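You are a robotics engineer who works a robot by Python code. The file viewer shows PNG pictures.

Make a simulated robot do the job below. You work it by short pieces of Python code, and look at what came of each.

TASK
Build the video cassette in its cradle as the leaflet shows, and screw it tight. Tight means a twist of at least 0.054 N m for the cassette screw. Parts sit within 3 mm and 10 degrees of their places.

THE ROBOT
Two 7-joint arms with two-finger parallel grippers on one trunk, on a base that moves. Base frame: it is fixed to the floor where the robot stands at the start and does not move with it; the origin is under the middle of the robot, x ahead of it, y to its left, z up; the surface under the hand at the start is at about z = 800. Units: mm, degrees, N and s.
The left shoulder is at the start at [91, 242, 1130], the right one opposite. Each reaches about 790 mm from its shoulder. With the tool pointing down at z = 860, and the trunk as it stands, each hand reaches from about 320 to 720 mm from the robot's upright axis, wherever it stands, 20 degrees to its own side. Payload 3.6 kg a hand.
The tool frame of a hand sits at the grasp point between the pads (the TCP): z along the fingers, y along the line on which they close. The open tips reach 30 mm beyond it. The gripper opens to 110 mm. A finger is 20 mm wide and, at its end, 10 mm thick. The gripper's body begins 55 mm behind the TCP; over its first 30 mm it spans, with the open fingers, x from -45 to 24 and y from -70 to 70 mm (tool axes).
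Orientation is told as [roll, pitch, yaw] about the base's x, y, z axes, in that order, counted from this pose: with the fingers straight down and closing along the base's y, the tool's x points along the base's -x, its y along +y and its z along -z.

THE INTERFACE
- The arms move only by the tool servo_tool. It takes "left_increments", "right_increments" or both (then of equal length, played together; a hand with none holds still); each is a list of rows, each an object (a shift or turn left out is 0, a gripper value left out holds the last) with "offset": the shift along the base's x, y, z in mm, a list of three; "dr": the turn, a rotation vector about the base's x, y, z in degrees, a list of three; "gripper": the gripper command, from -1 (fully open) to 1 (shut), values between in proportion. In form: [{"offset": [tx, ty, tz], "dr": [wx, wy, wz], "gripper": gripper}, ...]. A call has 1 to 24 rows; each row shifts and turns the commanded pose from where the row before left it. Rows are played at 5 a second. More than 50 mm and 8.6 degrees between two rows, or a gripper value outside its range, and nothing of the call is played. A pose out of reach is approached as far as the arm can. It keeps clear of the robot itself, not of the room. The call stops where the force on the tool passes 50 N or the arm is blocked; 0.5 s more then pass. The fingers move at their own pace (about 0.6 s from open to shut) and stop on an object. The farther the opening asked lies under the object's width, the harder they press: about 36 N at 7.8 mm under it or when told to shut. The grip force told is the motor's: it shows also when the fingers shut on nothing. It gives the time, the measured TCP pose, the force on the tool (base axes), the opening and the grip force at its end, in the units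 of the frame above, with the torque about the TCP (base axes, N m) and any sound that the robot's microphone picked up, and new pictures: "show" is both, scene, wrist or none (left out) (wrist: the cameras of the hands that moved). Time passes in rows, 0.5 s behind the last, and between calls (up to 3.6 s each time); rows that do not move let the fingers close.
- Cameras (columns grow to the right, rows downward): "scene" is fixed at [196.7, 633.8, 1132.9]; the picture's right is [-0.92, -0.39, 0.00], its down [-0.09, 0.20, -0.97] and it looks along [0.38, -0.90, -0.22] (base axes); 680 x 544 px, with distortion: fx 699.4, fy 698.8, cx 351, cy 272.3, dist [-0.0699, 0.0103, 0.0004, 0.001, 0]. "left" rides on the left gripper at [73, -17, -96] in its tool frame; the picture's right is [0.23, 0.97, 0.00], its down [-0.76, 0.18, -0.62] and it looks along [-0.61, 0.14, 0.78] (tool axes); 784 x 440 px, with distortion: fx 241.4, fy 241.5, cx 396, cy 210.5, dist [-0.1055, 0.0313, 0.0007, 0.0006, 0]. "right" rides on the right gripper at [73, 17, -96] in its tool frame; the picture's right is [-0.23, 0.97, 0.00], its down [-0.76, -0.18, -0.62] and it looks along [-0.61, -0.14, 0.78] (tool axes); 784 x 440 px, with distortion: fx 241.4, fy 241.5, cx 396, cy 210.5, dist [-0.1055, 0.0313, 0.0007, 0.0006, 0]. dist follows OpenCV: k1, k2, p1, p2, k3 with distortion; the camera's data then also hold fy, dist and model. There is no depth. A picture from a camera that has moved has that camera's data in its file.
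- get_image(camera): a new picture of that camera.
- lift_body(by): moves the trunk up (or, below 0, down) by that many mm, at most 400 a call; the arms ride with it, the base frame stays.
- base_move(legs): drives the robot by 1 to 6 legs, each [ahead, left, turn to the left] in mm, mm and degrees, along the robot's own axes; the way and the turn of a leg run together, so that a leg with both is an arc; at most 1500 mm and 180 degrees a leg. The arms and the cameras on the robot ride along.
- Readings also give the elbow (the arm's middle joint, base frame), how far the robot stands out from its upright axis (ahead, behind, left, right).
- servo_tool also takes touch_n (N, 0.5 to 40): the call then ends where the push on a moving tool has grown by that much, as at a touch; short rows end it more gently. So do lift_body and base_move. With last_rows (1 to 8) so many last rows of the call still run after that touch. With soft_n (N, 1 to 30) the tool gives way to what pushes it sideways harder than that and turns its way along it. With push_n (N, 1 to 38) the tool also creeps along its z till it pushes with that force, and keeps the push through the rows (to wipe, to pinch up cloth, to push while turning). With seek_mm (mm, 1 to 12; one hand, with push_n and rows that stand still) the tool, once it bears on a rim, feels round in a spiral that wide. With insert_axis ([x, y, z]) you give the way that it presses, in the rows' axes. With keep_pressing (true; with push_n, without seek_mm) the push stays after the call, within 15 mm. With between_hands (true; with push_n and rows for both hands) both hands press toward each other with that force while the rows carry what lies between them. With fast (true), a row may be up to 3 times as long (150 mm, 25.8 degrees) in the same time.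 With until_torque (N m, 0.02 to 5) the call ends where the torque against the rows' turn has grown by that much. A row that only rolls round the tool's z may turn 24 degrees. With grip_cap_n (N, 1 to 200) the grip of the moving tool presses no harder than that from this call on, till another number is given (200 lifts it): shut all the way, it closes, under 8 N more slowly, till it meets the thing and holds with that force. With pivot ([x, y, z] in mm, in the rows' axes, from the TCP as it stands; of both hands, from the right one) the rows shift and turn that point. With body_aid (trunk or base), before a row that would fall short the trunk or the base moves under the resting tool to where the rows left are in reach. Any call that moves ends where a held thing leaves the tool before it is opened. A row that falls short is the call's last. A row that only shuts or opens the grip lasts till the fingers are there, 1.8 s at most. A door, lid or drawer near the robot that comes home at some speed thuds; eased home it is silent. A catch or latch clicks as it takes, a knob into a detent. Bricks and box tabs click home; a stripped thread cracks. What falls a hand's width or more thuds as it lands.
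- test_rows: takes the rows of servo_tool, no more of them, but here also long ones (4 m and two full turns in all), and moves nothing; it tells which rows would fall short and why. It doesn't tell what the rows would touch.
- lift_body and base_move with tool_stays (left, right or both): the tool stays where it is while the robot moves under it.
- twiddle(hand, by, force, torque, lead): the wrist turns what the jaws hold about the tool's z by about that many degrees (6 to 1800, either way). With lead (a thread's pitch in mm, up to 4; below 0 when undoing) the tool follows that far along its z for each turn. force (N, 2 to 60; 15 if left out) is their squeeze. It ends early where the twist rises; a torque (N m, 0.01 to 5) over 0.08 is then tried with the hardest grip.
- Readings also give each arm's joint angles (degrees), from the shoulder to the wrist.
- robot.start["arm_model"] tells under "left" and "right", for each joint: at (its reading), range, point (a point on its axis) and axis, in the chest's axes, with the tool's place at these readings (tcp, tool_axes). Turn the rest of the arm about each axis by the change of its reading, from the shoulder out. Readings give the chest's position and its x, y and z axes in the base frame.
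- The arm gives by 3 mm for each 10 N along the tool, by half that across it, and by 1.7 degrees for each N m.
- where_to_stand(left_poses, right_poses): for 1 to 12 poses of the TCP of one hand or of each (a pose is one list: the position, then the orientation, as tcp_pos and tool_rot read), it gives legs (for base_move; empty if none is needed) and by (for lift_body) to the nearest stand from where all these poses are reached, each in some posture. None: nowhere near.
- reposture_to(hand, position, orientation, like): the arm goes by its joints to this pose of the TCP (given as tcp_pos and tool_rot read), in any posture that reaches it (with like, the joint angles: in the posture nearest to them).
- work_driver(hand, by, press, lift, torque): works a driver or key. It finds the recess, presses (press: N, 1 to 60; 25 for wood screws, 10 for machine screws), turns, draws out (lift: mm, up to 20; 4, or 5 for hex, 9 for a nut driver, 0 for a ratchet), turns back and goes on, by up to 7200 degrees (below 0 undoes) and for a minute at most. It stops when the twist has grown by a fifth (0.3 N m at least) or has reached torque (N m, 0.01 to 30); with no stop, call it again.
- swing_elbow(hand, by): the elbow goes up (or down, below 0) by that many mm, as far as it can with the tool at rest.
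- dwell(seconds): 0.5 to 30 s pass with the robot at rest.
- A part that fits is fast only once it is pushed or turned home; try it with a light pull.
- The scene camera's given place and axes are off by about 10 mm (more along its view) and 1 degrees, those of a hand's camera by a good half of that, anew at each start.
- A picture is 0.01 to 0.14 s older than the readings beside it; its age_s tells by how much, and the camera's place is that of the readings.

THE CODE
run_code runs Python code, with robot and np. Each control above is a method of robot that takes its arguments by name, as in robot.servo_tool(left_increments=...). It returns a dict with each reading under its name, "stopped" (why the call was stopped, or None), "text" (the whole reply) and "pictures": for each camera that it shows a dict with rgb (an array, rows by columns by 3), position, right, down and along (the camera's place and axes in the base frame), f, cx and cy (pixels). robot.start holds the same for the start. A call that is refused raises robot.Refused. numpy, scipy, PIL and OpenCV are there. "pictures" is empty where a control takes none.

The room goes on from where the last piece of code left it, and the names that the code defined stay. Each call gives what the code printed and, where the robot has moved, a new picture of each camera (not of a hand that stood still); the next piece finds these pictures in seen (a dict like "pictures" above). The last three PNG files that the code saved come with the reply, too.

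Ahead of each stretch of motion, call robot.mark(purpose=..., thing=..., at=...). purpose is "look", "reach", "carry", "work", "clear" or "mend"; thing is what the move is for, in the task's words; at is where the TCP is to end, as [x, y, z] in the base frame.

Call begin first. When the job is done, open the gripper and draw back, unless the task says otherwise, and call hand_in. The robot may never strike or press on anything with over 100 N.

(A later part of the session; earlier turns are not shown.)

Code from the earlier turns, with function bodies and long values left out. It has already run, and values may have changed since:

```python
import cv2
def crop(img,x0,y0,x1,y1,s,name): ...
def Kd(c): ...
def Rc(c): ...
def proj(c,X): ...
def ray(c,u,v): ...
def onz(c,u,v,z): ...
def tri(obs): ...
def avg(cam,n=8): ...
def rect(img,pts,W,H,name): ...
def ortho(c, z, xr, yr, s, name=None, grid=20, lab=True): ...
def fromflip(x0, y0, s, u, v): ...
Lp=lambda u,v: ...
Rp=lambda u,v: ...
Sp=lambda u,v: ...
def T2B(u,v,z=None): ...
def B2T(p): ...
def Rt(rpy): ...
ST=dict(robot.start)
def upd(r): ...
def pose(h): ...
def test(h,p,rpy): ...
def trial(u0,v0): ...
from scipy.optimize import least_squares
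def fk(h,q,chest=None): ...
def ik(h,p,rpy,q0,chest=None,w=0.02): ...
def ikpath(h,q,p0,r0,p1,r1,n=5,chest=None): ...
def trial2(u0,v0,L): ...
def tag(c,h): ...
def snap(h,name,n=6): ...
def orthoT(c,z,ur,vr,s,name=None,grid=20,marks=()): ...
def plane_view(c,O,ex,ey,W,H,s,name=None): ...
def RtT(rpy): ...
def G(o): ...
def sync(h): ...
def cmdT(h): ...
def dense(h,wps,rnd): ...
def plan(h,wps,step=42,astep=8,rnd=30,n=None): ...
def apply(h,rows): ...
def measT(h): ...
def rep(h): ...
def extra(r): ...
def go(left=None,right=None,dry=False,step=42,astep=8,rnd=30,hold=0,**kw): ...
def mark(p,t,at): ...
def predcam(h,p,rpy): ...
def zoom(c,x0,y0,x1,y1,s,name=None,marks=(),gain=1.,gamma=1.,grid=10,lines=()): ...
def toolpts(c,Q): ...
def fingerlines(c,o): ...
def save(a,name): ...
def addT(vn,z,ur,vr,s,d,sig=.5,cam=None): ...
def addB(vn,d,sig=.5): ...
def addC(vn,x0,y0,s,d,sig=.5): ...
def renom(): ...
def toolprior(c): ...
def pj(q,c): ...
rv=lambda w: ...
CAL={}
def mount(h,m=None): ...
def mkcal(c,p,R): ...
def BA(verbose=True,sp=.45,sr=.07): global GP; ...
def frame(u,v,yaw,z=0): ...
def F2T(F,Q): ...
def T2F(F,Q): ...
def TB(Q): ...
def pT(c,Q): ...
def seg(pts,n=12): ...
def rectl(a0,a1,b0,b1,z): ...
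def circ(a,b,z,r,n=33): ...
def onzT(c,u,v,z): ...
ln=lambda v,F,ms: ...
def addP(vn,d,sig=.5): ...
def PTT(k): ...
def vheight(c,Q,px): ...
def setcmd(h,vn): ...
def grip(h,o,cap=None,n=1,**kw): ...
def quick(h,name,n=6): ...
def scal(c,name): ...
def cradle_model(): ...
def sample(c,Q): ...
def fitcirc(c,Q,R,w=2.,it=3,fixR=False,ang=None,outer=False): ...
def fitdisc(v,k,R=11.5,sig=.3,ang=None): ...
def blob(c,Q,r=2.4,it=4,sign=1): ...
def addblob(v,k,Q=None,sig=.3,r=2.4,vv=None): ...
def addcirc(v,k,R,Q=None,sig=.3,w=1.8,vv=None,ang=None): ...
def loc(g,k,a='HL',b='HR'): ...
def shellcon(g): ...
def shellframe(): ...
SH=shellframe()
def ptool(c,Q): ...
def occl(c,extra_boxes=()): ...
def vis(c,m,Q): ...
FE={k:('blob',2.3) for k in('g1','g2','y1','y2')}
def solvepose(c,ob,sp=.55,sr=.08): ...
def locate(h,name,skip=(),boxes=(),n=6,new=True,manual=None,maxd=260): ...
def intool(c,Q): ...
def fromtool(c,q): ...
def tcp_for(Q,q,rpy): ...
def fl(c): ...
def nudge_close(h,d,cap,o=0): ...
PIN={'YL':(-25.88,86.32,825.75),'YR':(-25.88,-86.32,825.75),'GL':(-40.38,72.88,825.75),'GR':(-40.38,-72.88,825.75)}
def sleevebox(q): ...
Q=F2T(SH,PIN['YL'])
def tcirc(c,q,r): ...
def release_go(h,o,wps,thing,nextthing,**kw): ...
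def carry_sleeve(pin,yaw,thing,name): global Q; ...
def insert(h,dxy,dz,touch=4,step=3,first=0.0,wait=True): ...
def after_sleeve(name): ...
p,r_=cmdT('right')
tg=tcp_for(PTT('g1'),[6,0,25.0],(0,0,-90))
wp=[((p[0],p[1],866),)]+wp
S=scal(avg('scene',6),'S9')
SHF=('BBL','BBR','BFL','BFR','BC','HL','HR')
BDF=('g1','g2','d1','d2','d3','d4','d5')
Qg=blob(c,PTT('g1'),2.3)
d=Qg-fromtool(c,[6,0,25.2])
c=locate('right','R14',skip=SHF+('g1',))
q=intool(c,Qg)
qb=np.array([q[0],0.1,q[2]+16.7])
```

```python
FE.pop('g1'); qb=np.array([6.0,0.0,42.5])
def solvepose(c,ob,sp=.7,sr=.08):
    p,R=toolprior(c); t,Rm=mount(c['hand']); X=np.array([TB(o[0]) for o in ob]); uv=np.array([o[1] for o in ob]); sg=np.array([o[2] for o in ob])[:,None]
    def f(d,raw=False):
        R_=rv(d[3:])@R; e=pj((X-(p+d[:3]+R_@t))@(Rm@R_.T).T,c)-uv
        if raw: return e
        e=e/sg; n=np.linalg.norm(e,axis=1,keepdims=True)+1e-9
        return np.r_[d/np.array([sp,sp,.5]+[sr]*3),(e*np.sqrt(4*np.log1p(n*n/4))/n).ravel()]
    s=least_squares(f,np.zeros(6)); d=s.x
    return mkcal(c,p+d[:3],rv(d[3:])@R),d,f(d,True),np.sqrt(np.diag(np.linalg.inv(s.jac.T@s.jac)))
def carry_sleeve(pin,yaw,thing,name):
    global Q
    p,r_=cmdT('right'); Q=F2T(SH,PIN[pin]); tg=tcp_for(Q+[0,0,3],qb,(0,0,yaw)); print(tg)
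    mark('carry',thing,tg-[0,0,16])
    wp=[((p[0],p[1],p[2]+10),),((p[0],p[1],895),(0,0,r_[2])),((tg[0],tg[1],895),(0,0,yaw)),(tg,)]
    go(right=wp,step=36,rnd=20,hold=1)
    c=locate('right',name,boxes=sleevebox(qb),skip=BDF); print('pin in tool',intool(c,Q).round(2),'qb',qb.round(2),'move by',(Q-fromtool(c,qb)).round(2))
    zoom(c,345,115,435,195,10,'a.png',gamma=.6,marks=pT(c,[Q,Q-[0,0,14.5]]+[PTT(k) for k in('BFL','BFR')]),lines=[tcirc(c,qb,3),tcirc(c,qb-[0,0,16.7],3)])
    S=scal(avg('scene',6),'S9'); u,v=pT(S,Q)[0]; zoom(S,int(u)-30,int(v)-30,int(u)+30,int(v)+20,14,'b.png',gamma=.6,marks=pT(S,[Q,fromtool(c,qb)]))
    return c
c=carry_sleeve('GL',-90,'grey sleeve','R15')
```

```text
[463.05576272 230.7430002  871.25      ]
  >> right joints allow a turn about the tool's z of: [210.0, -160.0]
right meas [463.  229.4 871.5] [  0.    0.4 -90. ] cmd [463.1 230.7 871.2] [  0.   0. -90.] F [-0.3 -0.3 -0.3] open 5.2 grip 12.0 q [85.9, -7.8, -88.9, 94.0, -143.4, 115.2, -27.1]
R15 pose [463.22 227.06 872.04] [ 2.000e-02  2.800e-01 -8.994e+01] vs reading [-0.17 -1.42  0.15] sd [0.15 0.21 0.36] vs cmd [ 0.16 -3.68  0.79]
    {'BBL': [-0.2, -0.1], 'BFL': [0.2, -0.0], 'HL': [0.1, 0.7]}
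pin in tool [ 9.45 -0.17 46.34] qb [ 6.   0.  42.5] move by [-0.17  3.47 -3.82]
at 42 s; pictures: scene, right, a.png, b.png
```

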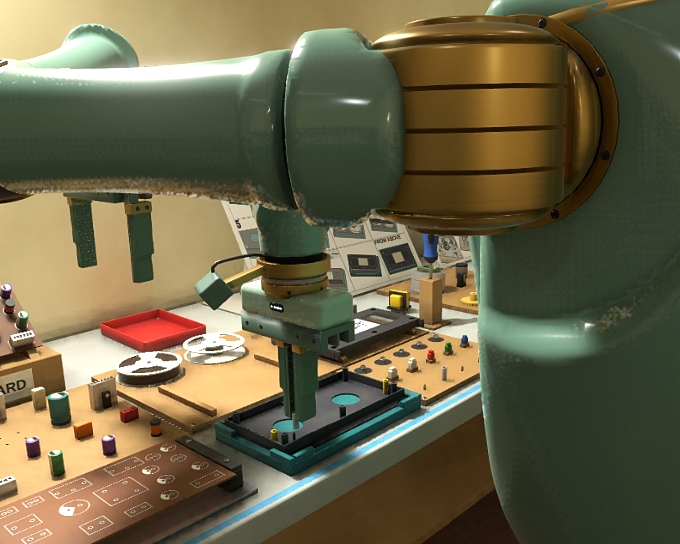

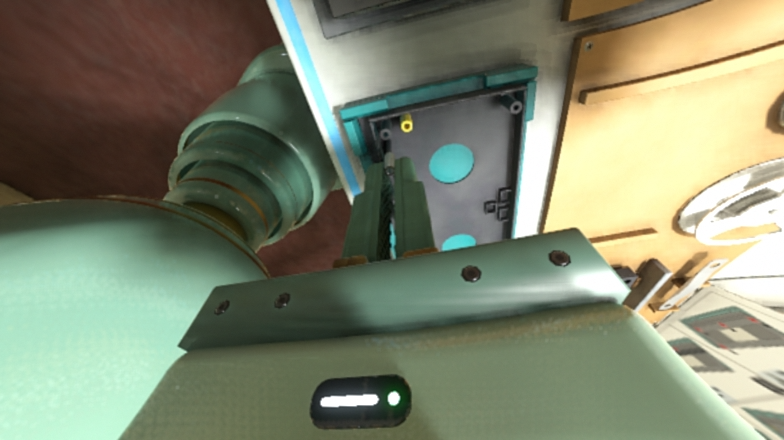

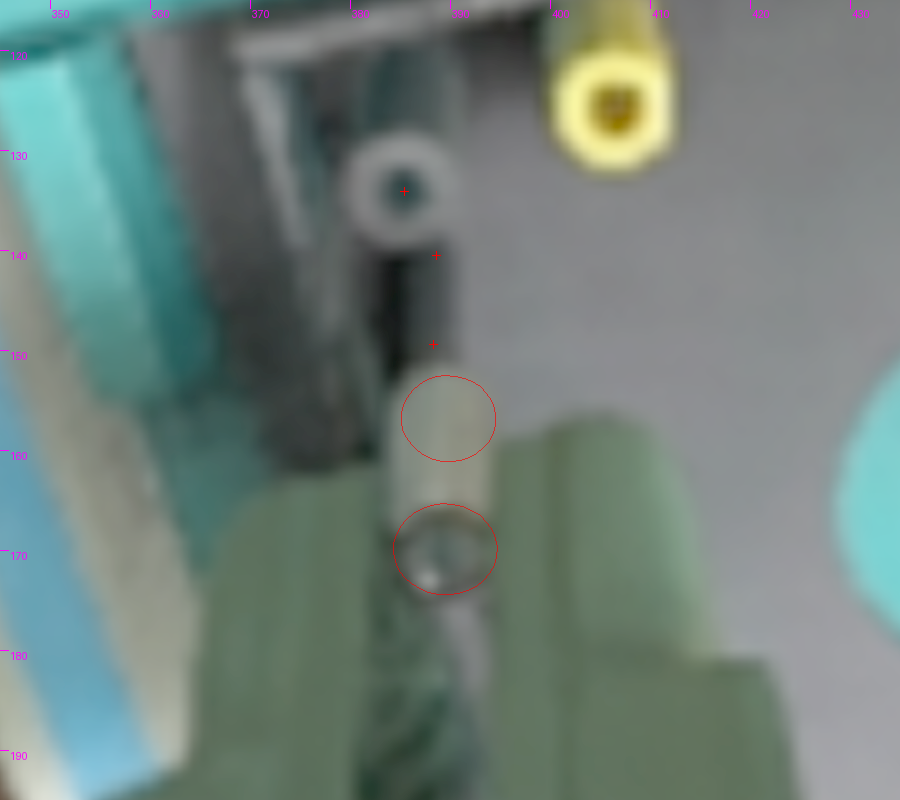

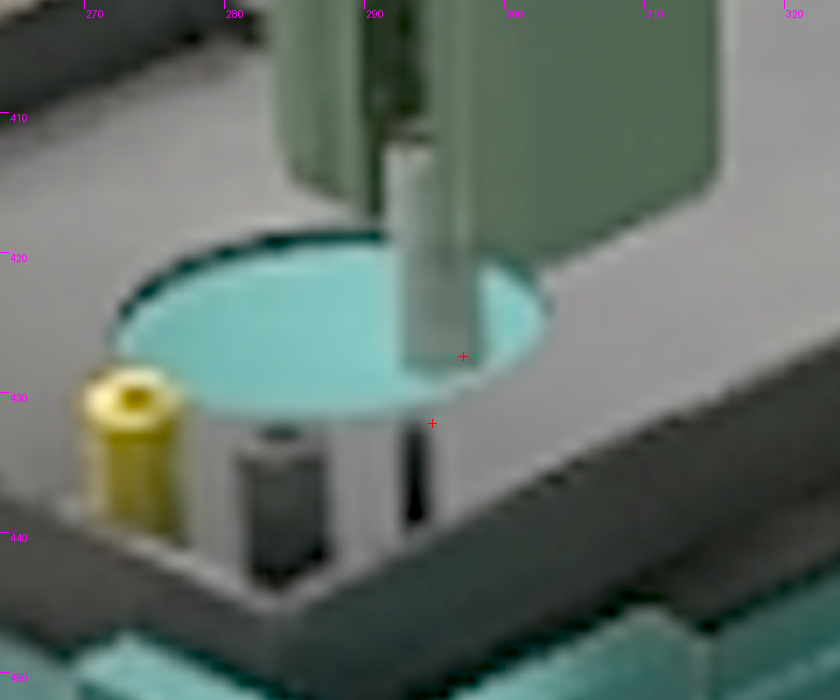

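```python
qb=np.array([6.6,-0.3,42.5])
def shift(h,d,n=1,hold=0,**kw):
    rows=[{'offset':[float(x) for x in TB(np.array(d)/n)]}]*n+[{}]*hold
    r=upd(robot.servo_tool(**{h+'_increments':rows},**kw)); apply(h,rows)
    if r['stopped']: print('STOPPED',r['stopped'])
    rep(h); return r
def look_sleeve(name):
    c=locate('right',name,boxes=sleevebox(qb),skip=BDF); print('pin in tool',intool(c,Q).round(2),'qb',qb.round(2),'move by',(Q-fromtool(c,qb)).round(2))
    a=zoom(c,360,125,420,185,12,None,gamma=.6,marks=pT(c,[Q,Q-[0,0,14.5]]+[PTT(k) for k in('BFL','BFR')]),lines=[tcirc(c,qb,3),tcirc(c,qb-[0,0,16.7],3)])
    S=scal(avg('scene',6),'S9'); u,v=pT(S,Q)[0]; b=zoom(S,int(u)-22,int(v)-28,int(u)+23,int(v)+17,16,None,gamma=.6,marks=pT(S,[Q,fromtool(c,qb)])); save(np.hstack([a,b]),'a.png')
    return c
shift('right',[0.1,2.6,-2.3])
c=look_sleeve('R16')
```

```text
right meas [462.7 230.2 869.2] [  0.    0.3 -90. ] cmd [463.3 229.7 869.7] [  0.    0.3 -89.9] F [-0.  -0.2 -0.3] open 5.2 grip 11.8 q [85.7, -8.4, -89.2, 93.1, -143.5, 114.8, -27.2]
R16 pose [463.19 230.53 869.5 ] [ -0.     0.29 -89.94] vs reading [ 0.31 -0.58  0.02] sd [0.15 0.22 0.36] vs cmd [-0.13  0.87 -0.24]
    {'BBL': [-0.2, -0.1], 'BFL': [0.2, -0.1], 'HL': [0.2, 0.6]}
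pin in tool [ 5.99 -0.12 43.78] qb [ 6.6 -0.3 42.5] move by [ 0.18 -0.61 -1.28]
at 42 s; pictures: scene, right, a.png
```

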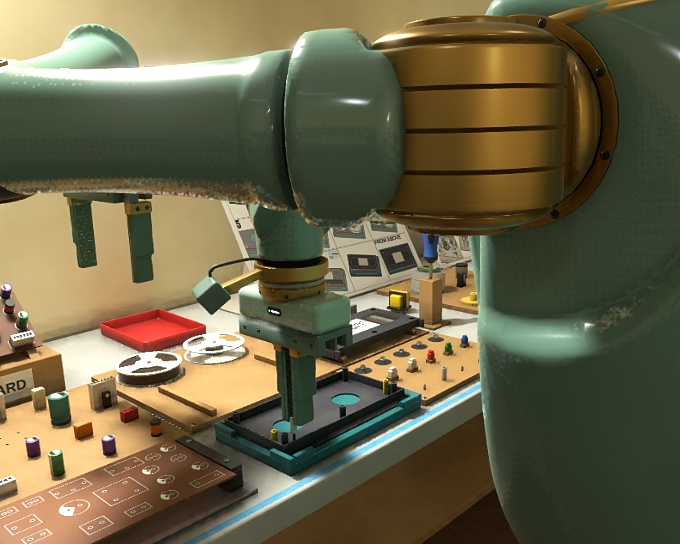

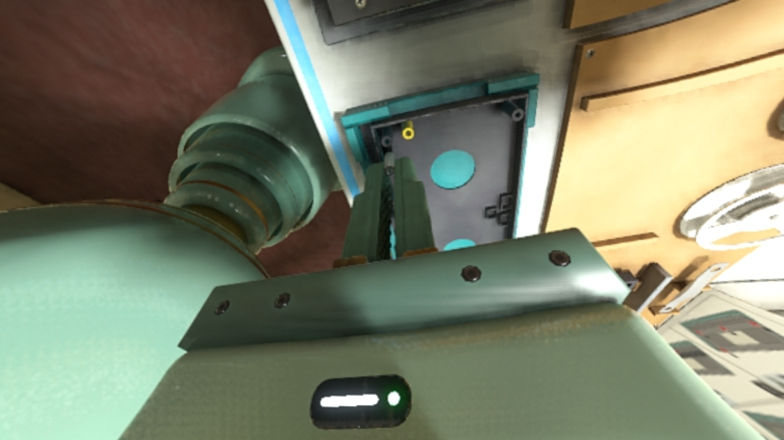

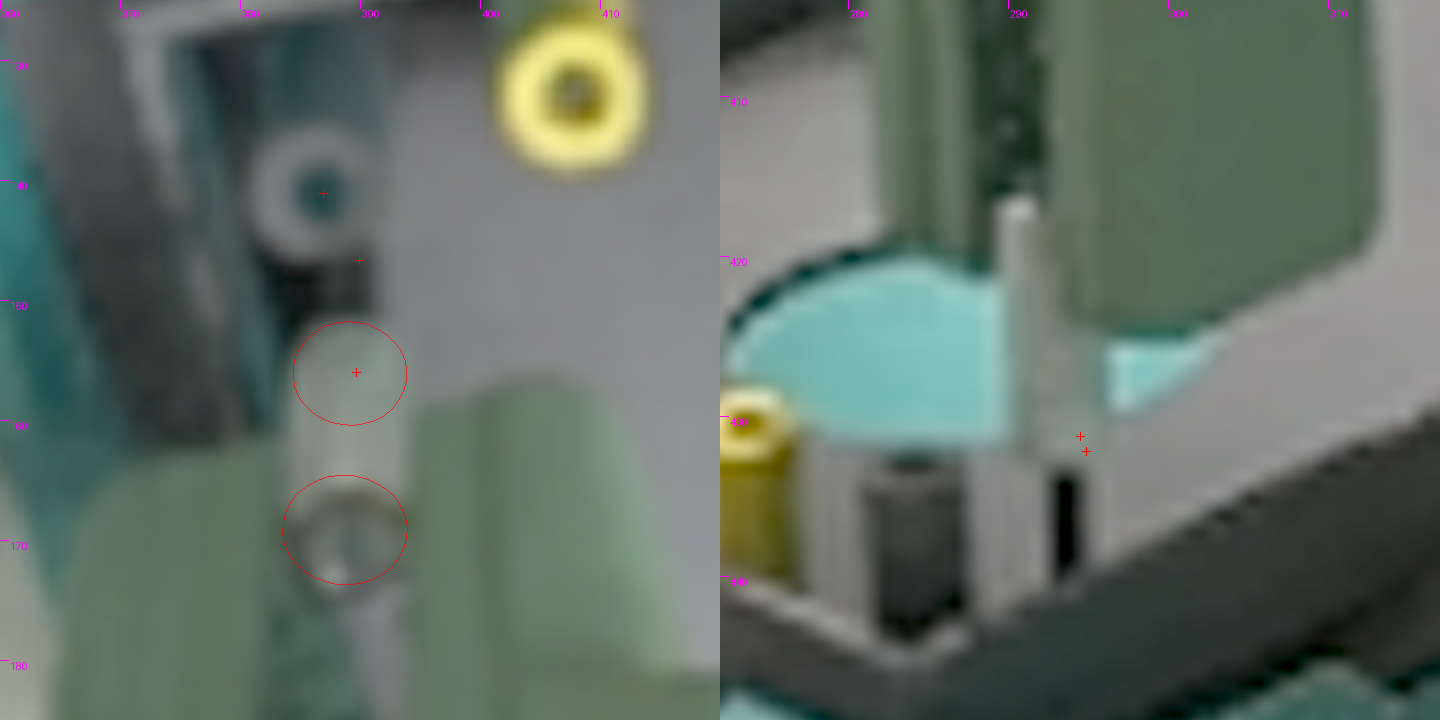

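```python
insert('right',(0.1,-0.4),15.0,touch=4,first=.3)
def after_sleeve(name):
    c=locate('right',name,boxes=sleevebox(qb),skip=BDF); print('pin base in tool',intool(c,Q-[0,0,14.5]).round(2),'qb',qb.round(2))
    zoom(c,355,125,425,195,8,'a.png',gamma=.6,marks=pT(c,[Q-[0,0,14.5]]),lines=[tcirc(c,qb,3),tcirc(c,qb-[0,0,16.7],3)]); return c
c=after_sleeve('R17')
```

```text
>> right joints allow a turn about the tool's z of: [210.0, -160.0]
  >> stopped in row 6 (right hand): the force on the tool changed by as much as was asked; the commanded pose now lies on the row's line, as far along as the tool got
STOPPED stopped in row 6 (right hand): the force on the tool changed by as much as was asked; the commanded pose now lies on the row's line, as far along as the tool got
right meas [464.  232.8 861. ] [ -0.5   0.1 -89.9] cmd [463.3 230.1 854.5] [ -0.    0.3 -89.9] F [-1.6 -0.2 -0.3] open 5.2 grip 12.2 q [84.9, -8.5, -89.8, 92.1, -143.4, 113.8, -27.4]
R17 pose [463.97 231.05 861.01] [ -0.49   0.17 -89.88] vs reading [-0.58 -0.46 -0.29] sd [0.19 0.3  0.41] vs cmd [0.68 0.92 6.51]
    {'BBL': [-0.6, -0.0], 'HL': [0.3, 0.0]}
pin base in tool [ 5.55 -0.47 49.78] qb [ 6.6 -0.3 42.5]
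at 44 s; pictures: scene, right, a.png
```

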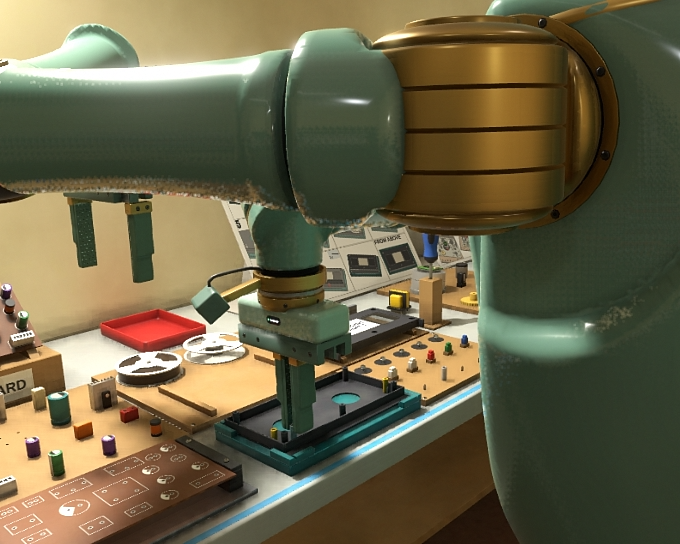

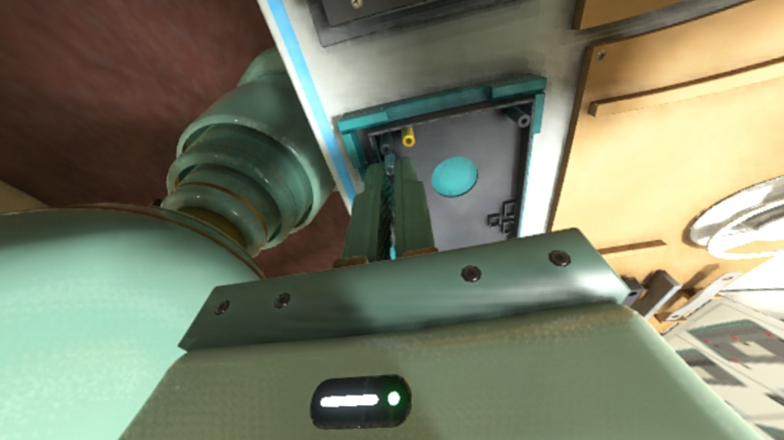

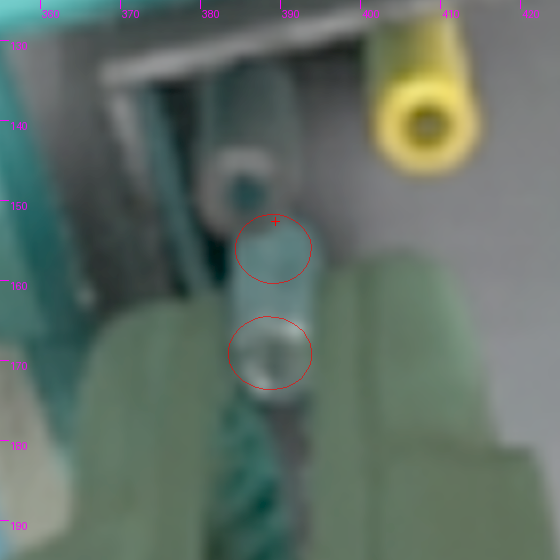

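```python
p,r_=cmdT('right'); tg=tcp_for(PTT('g2'),[-6,0,25.0],(0,0,-90))
mark('clear','grey sleeve',(p[0],p[1],885))
grip('right',14)
S=scal(avg('scene',6),'S9'); u,v=pT(S,Q)[0]; zoom(S,int(u)-30,int(v)-28,int(u)+30,int(v)+17,14,'a.png',gamma=.6,marks=pT(S,[Q+[0,1.3,2.25]]))
c=quick('right','R18'); zoom(c,355,125,425,195,8,'b.png',gamma=.6,lines=[tcirc(c,qb,3),tcirc(c,qb-[0,0,16.7],3)]);
```

```text
>> right joints allow a turn about the tool's z of: [210.0, -160.0]
right meas [465.7 232.4 860.9] [ -0.1   0.5 -90. ] cmd [464.  231.1 861. ] [ -0.5   0.2 -89.9] F [ 0.8 -0.4 -0.1] open 14.4 grip 0.1 q [84.8, -8.4, -89.8, 92.1, -143.7, 113.4, -27.3]
at 44 s; pictures: scene, right, a.png, b.png
```

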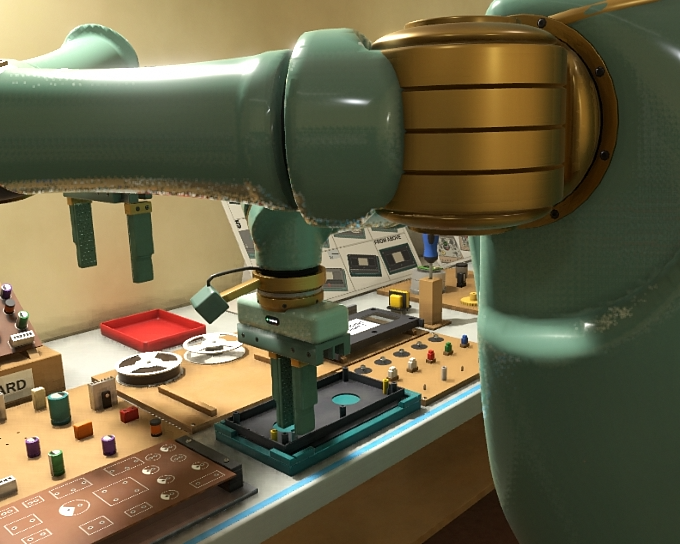

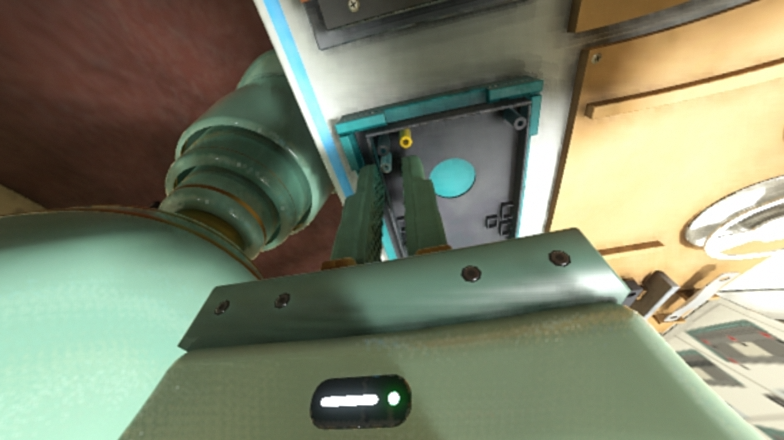

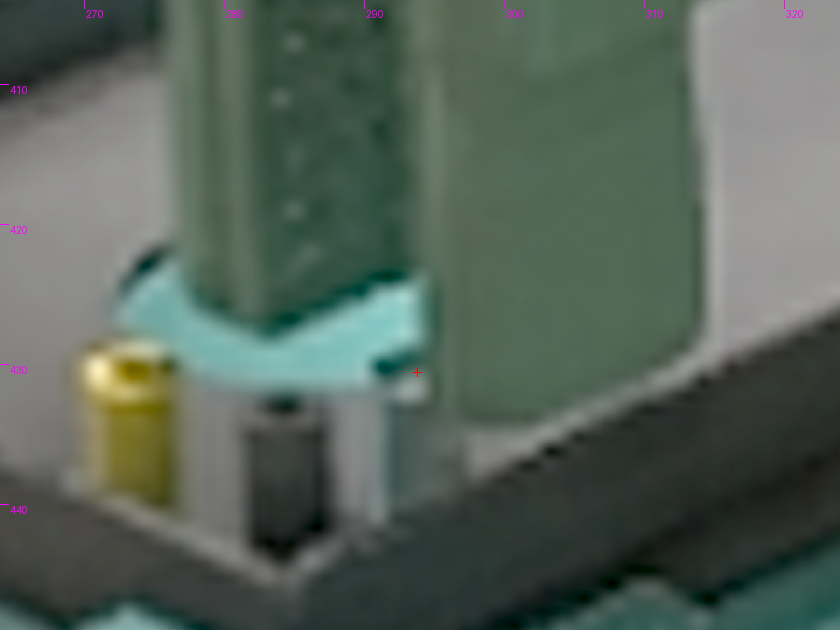

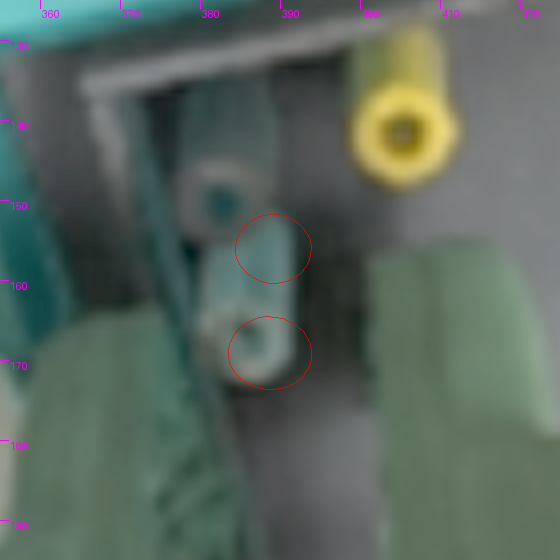

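```python
setcmd('right','R18'); p,r_=cmdT('right')
mark('reach','grey sleeve',tg)
go(right=[((p[0],p[1],885),),((tg[0],tg[1],885),(0,0,-90),16),(tg,)],rnd=20,hold=1)
c=locate('right','R19',skip=SHF); Qg=blob(c,PTT('g2'),2.3); print(Qg-PTT('g2'),intool(c,Qg))
zoom(c,345,135,435,215,8,'a.png',gamma=.6,marks=pT(c,[Qg]));
```

```text
>> right joints allow a turn about the tool's z of: [220.0, -170.0]
right meas [452.8  -4.7 846.6] [  0.2   0.  -89.9] cmd [454.2  -4.7 847.7] [  0.   0. -90.] F [ 0.5 -0.3 -0.2] open 16.6 grip 0.0 q [83.2, 36.4, -91.8, 131.8, -145.3, 110.1, -30.0]
R19 pose [452.31  -4.2  846.59] [ 2.700e-01  2.000e-02 -8.992e+01] vs reading [-0.47  0.58 -0.07] sd [0.2  0.27 0.35] vs cmd [-1.9   0.52 -1.07]
    {'d1': [-0.1, -0.1], 'd2': [-0.1, -0.0], 'd3': [0.1, 0.1]}
[-0.17643593 -0.14256358  0.        ] [-6.66800132  1.60526518 23.93846821]
at 46 s; pictures: scene, right, a.png
```

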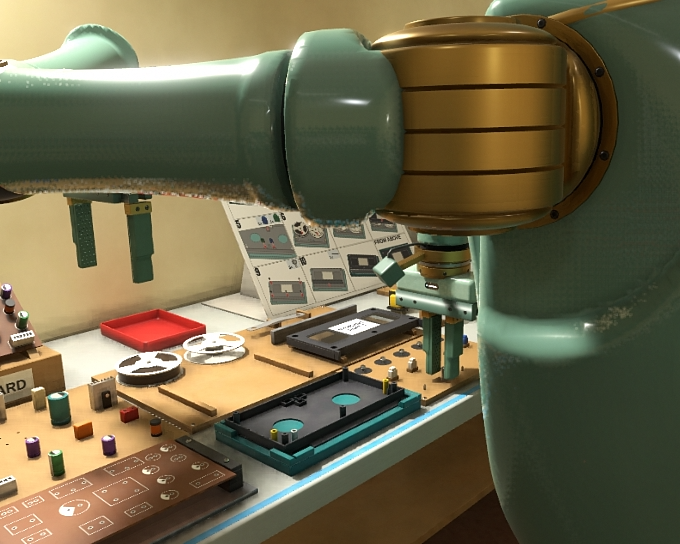

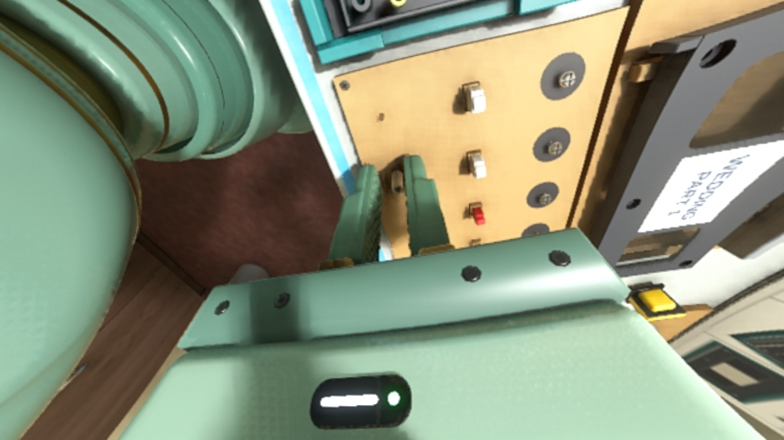

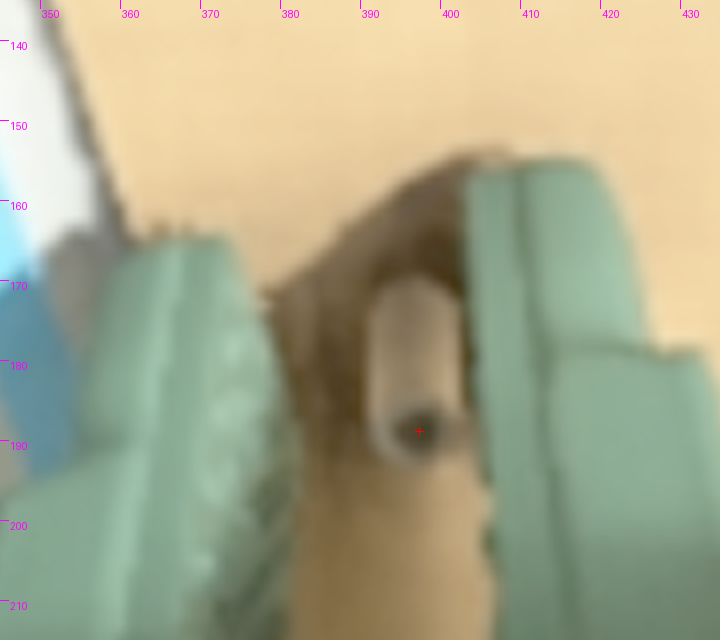

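```python
d=Qg-fromtool(c,[-5.8,0,24.8]); print(d)
nudge_close('right',d*.8,12)
c=locate('right','R20',skip=SHF+('g2',)); q=intool(c,Qg); print('g2 in tool',q.round(2))
qb=np.array([q[0],0.0,q[2]+16.7]); FE.pop('g2')
a=zoom(c,360,145,420,205,12,None,gamma=.6,lines=[tcirc(c,qb,3),tcirc(c,qb-[0,0,16.7],3)]); save(a,'c.png')
SH=frame(SH[0][0],SH[0][1],SH[1])
if 4<ST['right_opening']<7.5: c=carry_sleeve('GR',-90,'grey sleeve','R21')
```

```text
[ 1.60233224 -0.86612535  0.86884859]
  >> right joints allow a turn about the tool's z of: [220.0, -170.0]
right meas [453.8  -5.5 847.6] [  0.2   0.  -90. ] cmd [453.6  -4.9 847.3] [  0.3   0.  -89.9] F [-0.7 -0.2  0.9] open 5.5 grip 12.0 q [83.4, 36.5, -91.6, 131.5, -144.8, 110.0, -30.5]
R20 pose [453.62  -5.29 847.93] [  0.15  -0.   -89.93] vs reading [-0.15  0.38 -0.3 ] sd [0.19 0.25 0.34] vs cmd [ 0.03 -0.41  0.64]
    {'d1': [0.0, 0.1], 'd2': [-0.2, -0.1], 'd3': [0.1, -0.2], 'd4': [0.1, 0.3]}
g2 in tool [-5.56  0.35 25.27]
[460.48610933  96.56508485 870.72122172]
  >> right joints allow a turn about the tool's z of: [210.0, -170.0]
right meas [461.   95.7 872.3] [  0.2   0.  -90. ] cmd [460.5  96.6 870.7] [  0.   0. -90.] F [ 0.6  0.2 -0.3] open 5.5 grip 12.6 q [86.8, 16.2, -89.7, 119.0, -142.3, 114.5, -25.6]
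R21 pose [461.79  95.49 871.29] [ 1.600e-01  5.000e-02 -8.996e+01] vs reading [ 0.42 -0.13 -0.26] sd [0.14 0.15 0.37] vs cmd [ 1.3  -1.07  0.57]
    {'BBR': [-0.3, -0.8], 'BC': [0.0, -0.1], 'HR': [0.2, 0.3]}
pin in tool [-4.53 -1.44 45.54] qb [-5.56  0.   41.97] move by [-1.43  1.04 -3.57]
at 50 s; pictures: scene, right, c.png, a.png, b.png
```

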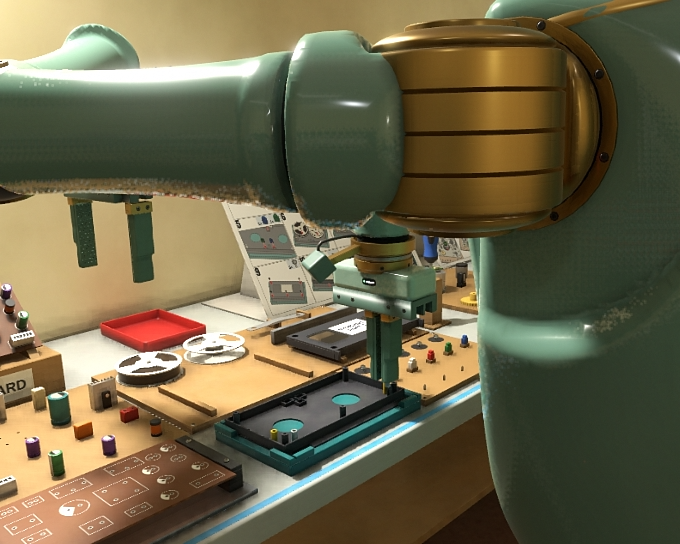

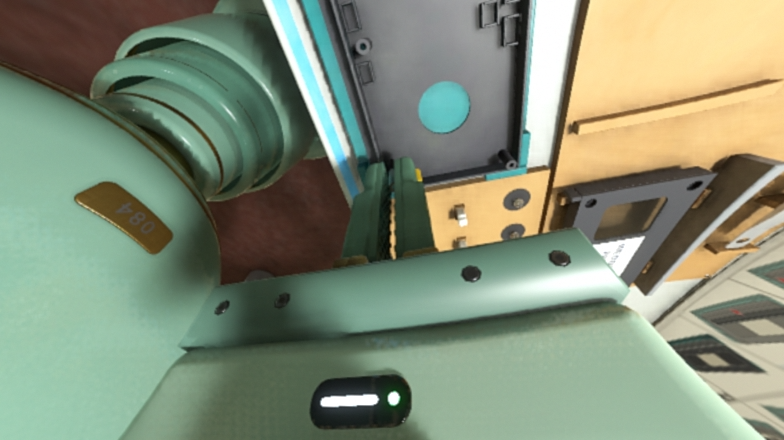

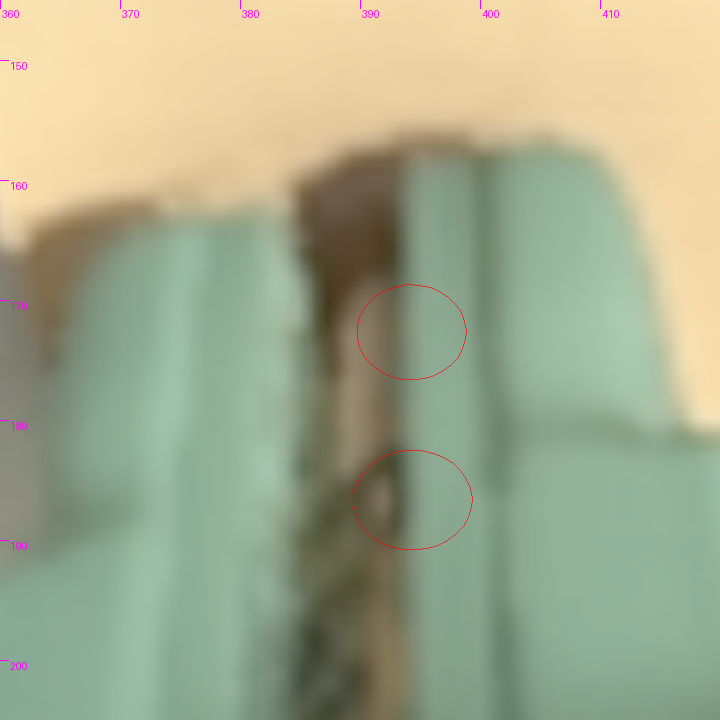

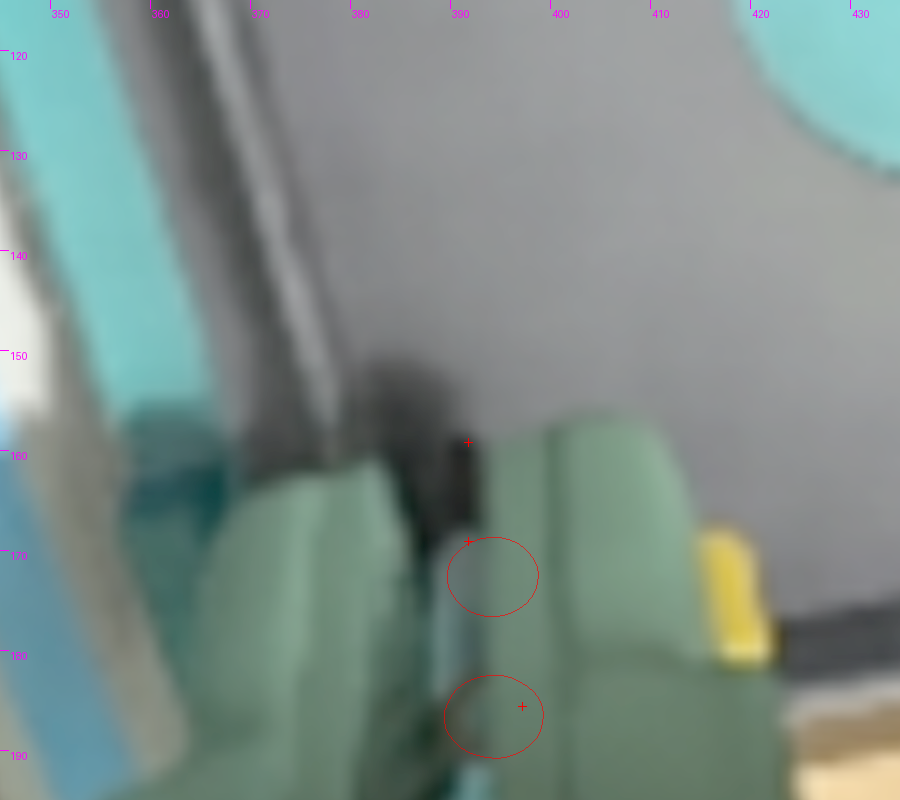

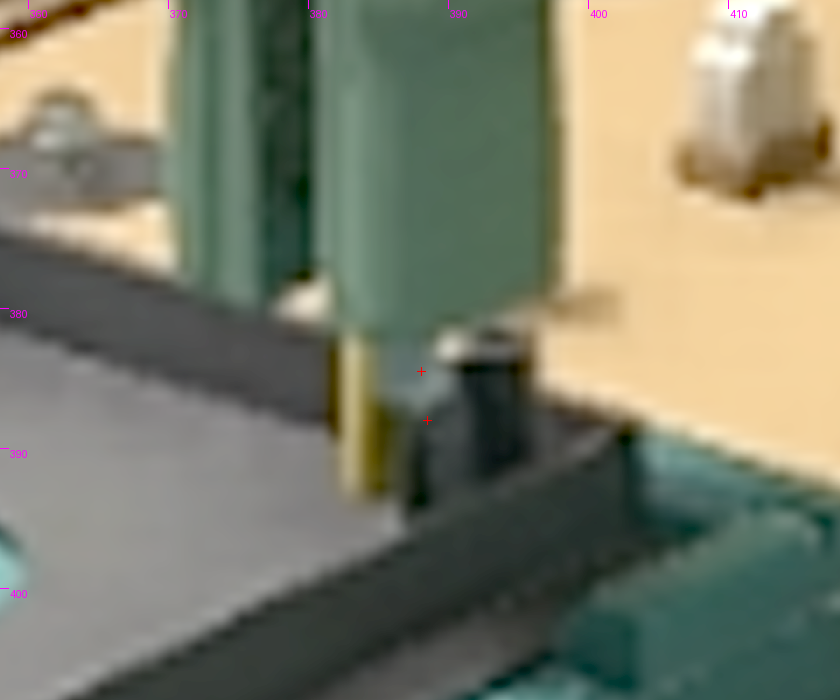

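```python
qb=np.array([-5.4,-0.4,42.0])
shift('right',[-0.9,0.7,-2.2])
c=look_sleeve('R22')
```

```text
right meas [460.2  95.8 869.2] [  0.2   0.  -90. ] cmd [460.9  96.2 869.1] [  0.2   0.1 -90. ] F [-0.8  0.4  0.2] open 5.5 grip 12.2 q [86.6, 16.2, -89.9, 119.1, -142.4, 114.4, -25.4]
R22 pose [460.58  95.59 868.95] [ 2.000e-01  6.000e-02 -8.988e+01] vs reading [-0.03 -0.15 -0.05] sd [0.14 0.16 0.34] vs cmd [-0.31 -0.6  -0.15]
    {'BBR': [-0.1, -0.4], 'BC': [-0.2, 0.0], 'HR': [0.4, 0.4]}
pin in tool [-4.63 -0.25 43.19] qb [-5.4 -0.4 42. ] move by [ 0.15  0.78 -1.19]
at 50 s; pictures: scene, a.png
```

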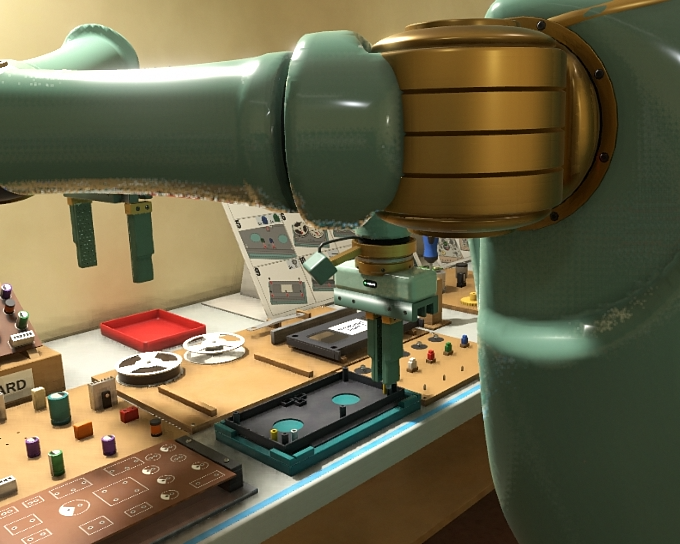

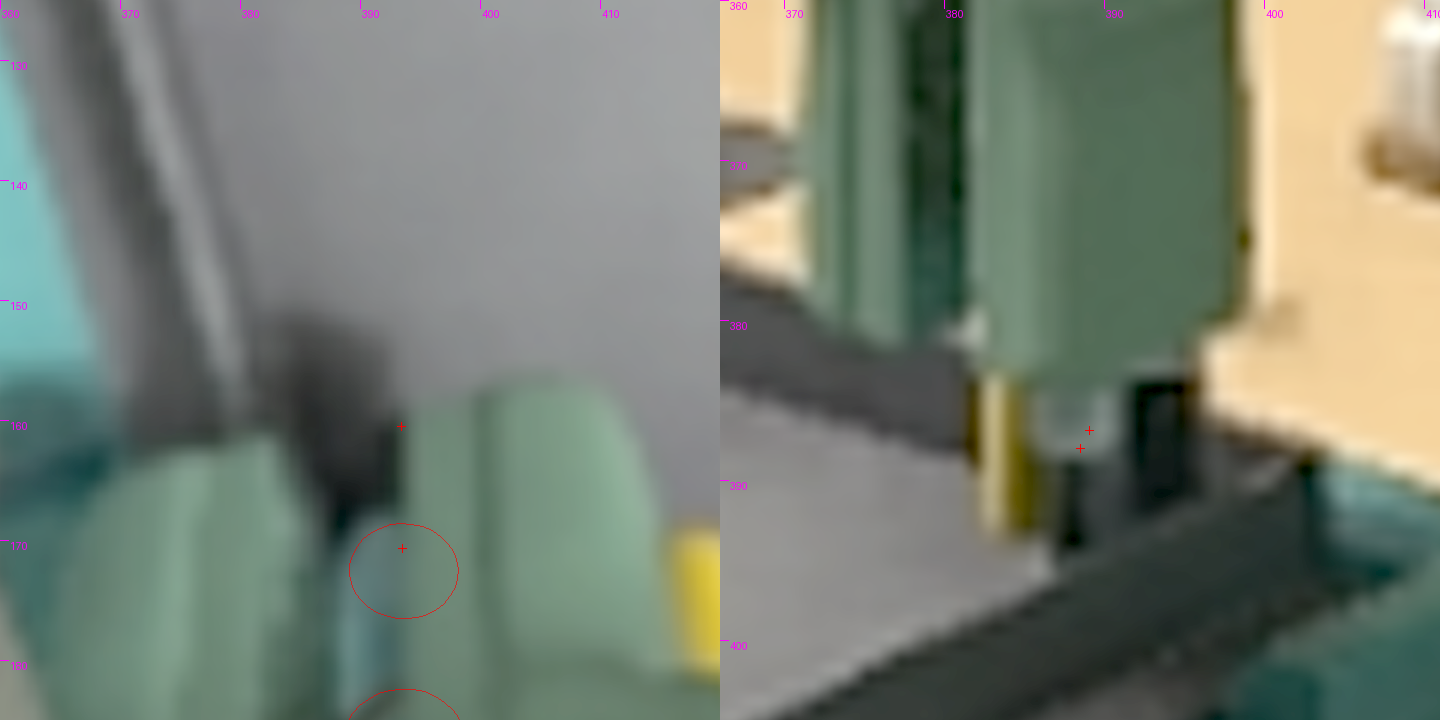

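```python
insert('right',(0.0,0.4),14.5,touch=4,first=.3)
c=after_sleeve('R23')
S=scal(avg('scene',6),'S9'); u,v=pT(S,Q)[0]; zoom(S,int(u)-22,int(v)-22,int(u)+23,int(v)+17,14,'b.png',gamma=.6,marks=pT(S,[Q,fromtool(c,qb)]));
```

```text
>> right joints allow a turn about the tool's z of: [210.0, -170.0]
right meas [460.8  96.2 853.8] [  0.2   0.  -89.9] cmd [460.6  96.  854.4] [  0.2   0.1 -89.9] F [-0.1 -0.8  0. ] open 5.5 grip 11.6 q [85.2, 16.3, -91.2, 118.3, -143.6, 112.8, -25.2]
R23 pose [460.82  96.03 854.7 ] [ 1.800e-01  2.000e-02 -8.985e+01] vs reading [0.09 0.67 0.  ] sd [0.12 0.14 0.3 ] vs cmd [0.24 0.05 0.25]
    {'BBR': [-0.0, -0.4], 'BC': [-0.1, -0.1], 'HR': [0.3, 0.6]}
pin base in tool [-5.04 -0.48 43.45] qb [-5.4 -0.4 42. ]
at 52 s; pictures: scene, right, a.png, b.png
```

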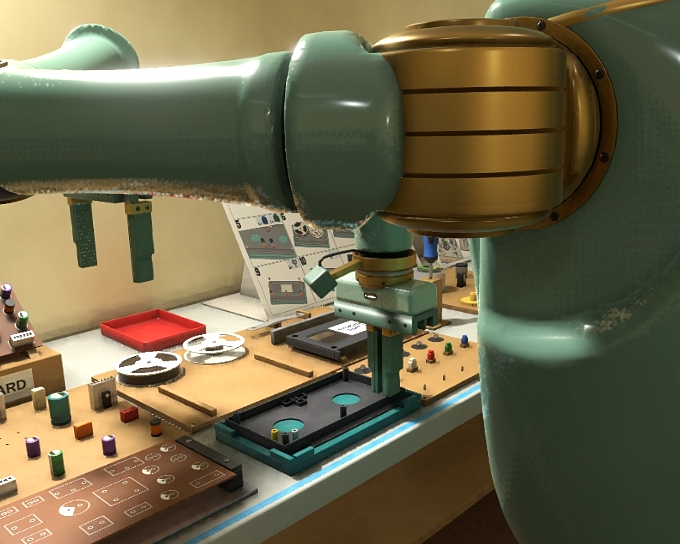

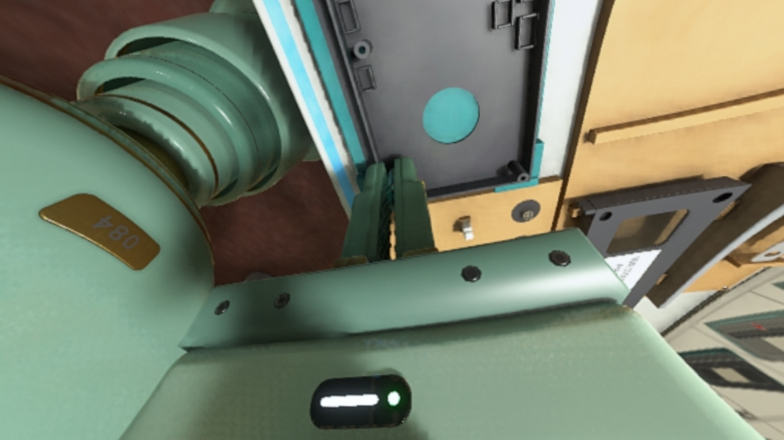

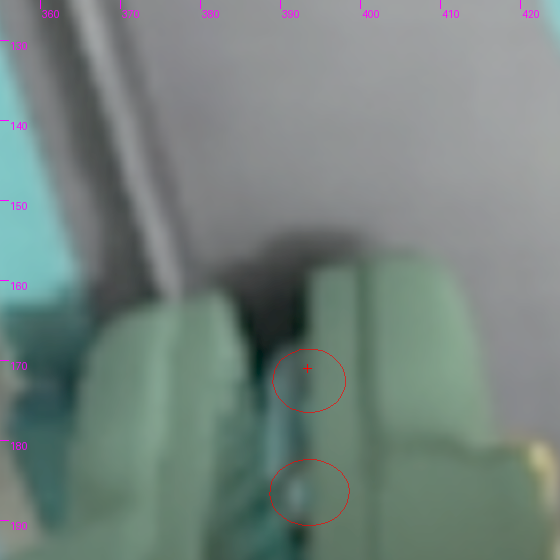

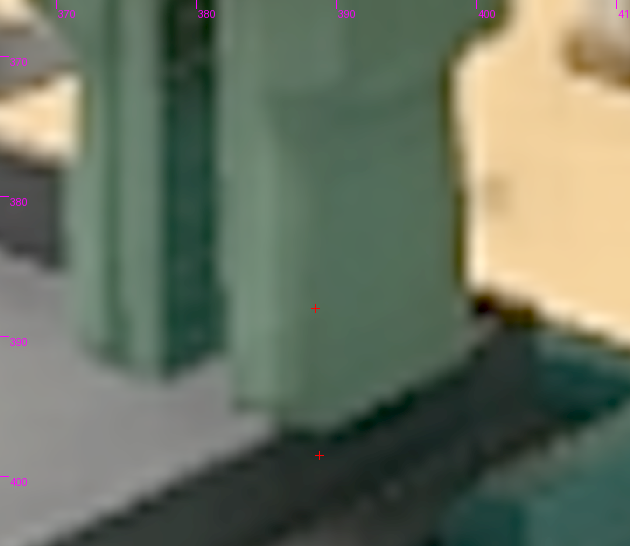

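```python
BLK={'w1':(504.7,28.4),'w2':(504,-11.6),'red':(503.2,-51.6),'green':(502.4,-91.6),'blue':(501.6,-131.6)}
def patch(v,Qc,half,px,gamma=.8,lines=(),marks=()):
    c=CAL[v]; u,w=pT(c,Qc)[0]; d=np.linalg.norm(TB(Qc)-c['position']); hp=max(half*c['f']/d,4)
    a=zoom(c,u-hp,w-hp,u+hp,w+hp,px/(2*hp),None,gamma=gamma,grid=5 if hp<20 else 10,lines=[pT(c,l) for l in lines],marks=pT(c,marks) if len(marks) else ())
    a=cv2.copyMakeBorder(a,0,px-a.shape[0],0,px-a.shape[1],cv2.BORDER_CONSTANT) if a.shape[0]<=px and a.shape[1]<=px else a[:px,:px]
    a=np.ascontiguousarray(a); cv2.putText(a,v,(px-60,px-8),0,.6,(0,0,255),2); return a
def sheet(items,cols,name):
    while len(items)%cols: items.append(np.zeros_like(items[0]))
    save(np.vstack([np.hstack(items[i:i+cols]) for i in range(0,len(items),cols)]),name)
sheet([patch(v,BLK[k]+(813,),16,380,1.3) for k,vs in(('w1',('S0','R5','R13','R19')),('w2',('S0','R9','R14','R19')),('red',('S0','R9','R3','R19'))) for v in vs],4,'a.png')
sheet([patch(v,BLK[k]+(813,),16,380,.8) for k,vs in(('green',('S0','R3','R12','R11')),('blue',('S0','R3','R4','R5'))) for v in vs],4,'b.png')
```

```text
at 52 s; pictures: a.png, b.png
```

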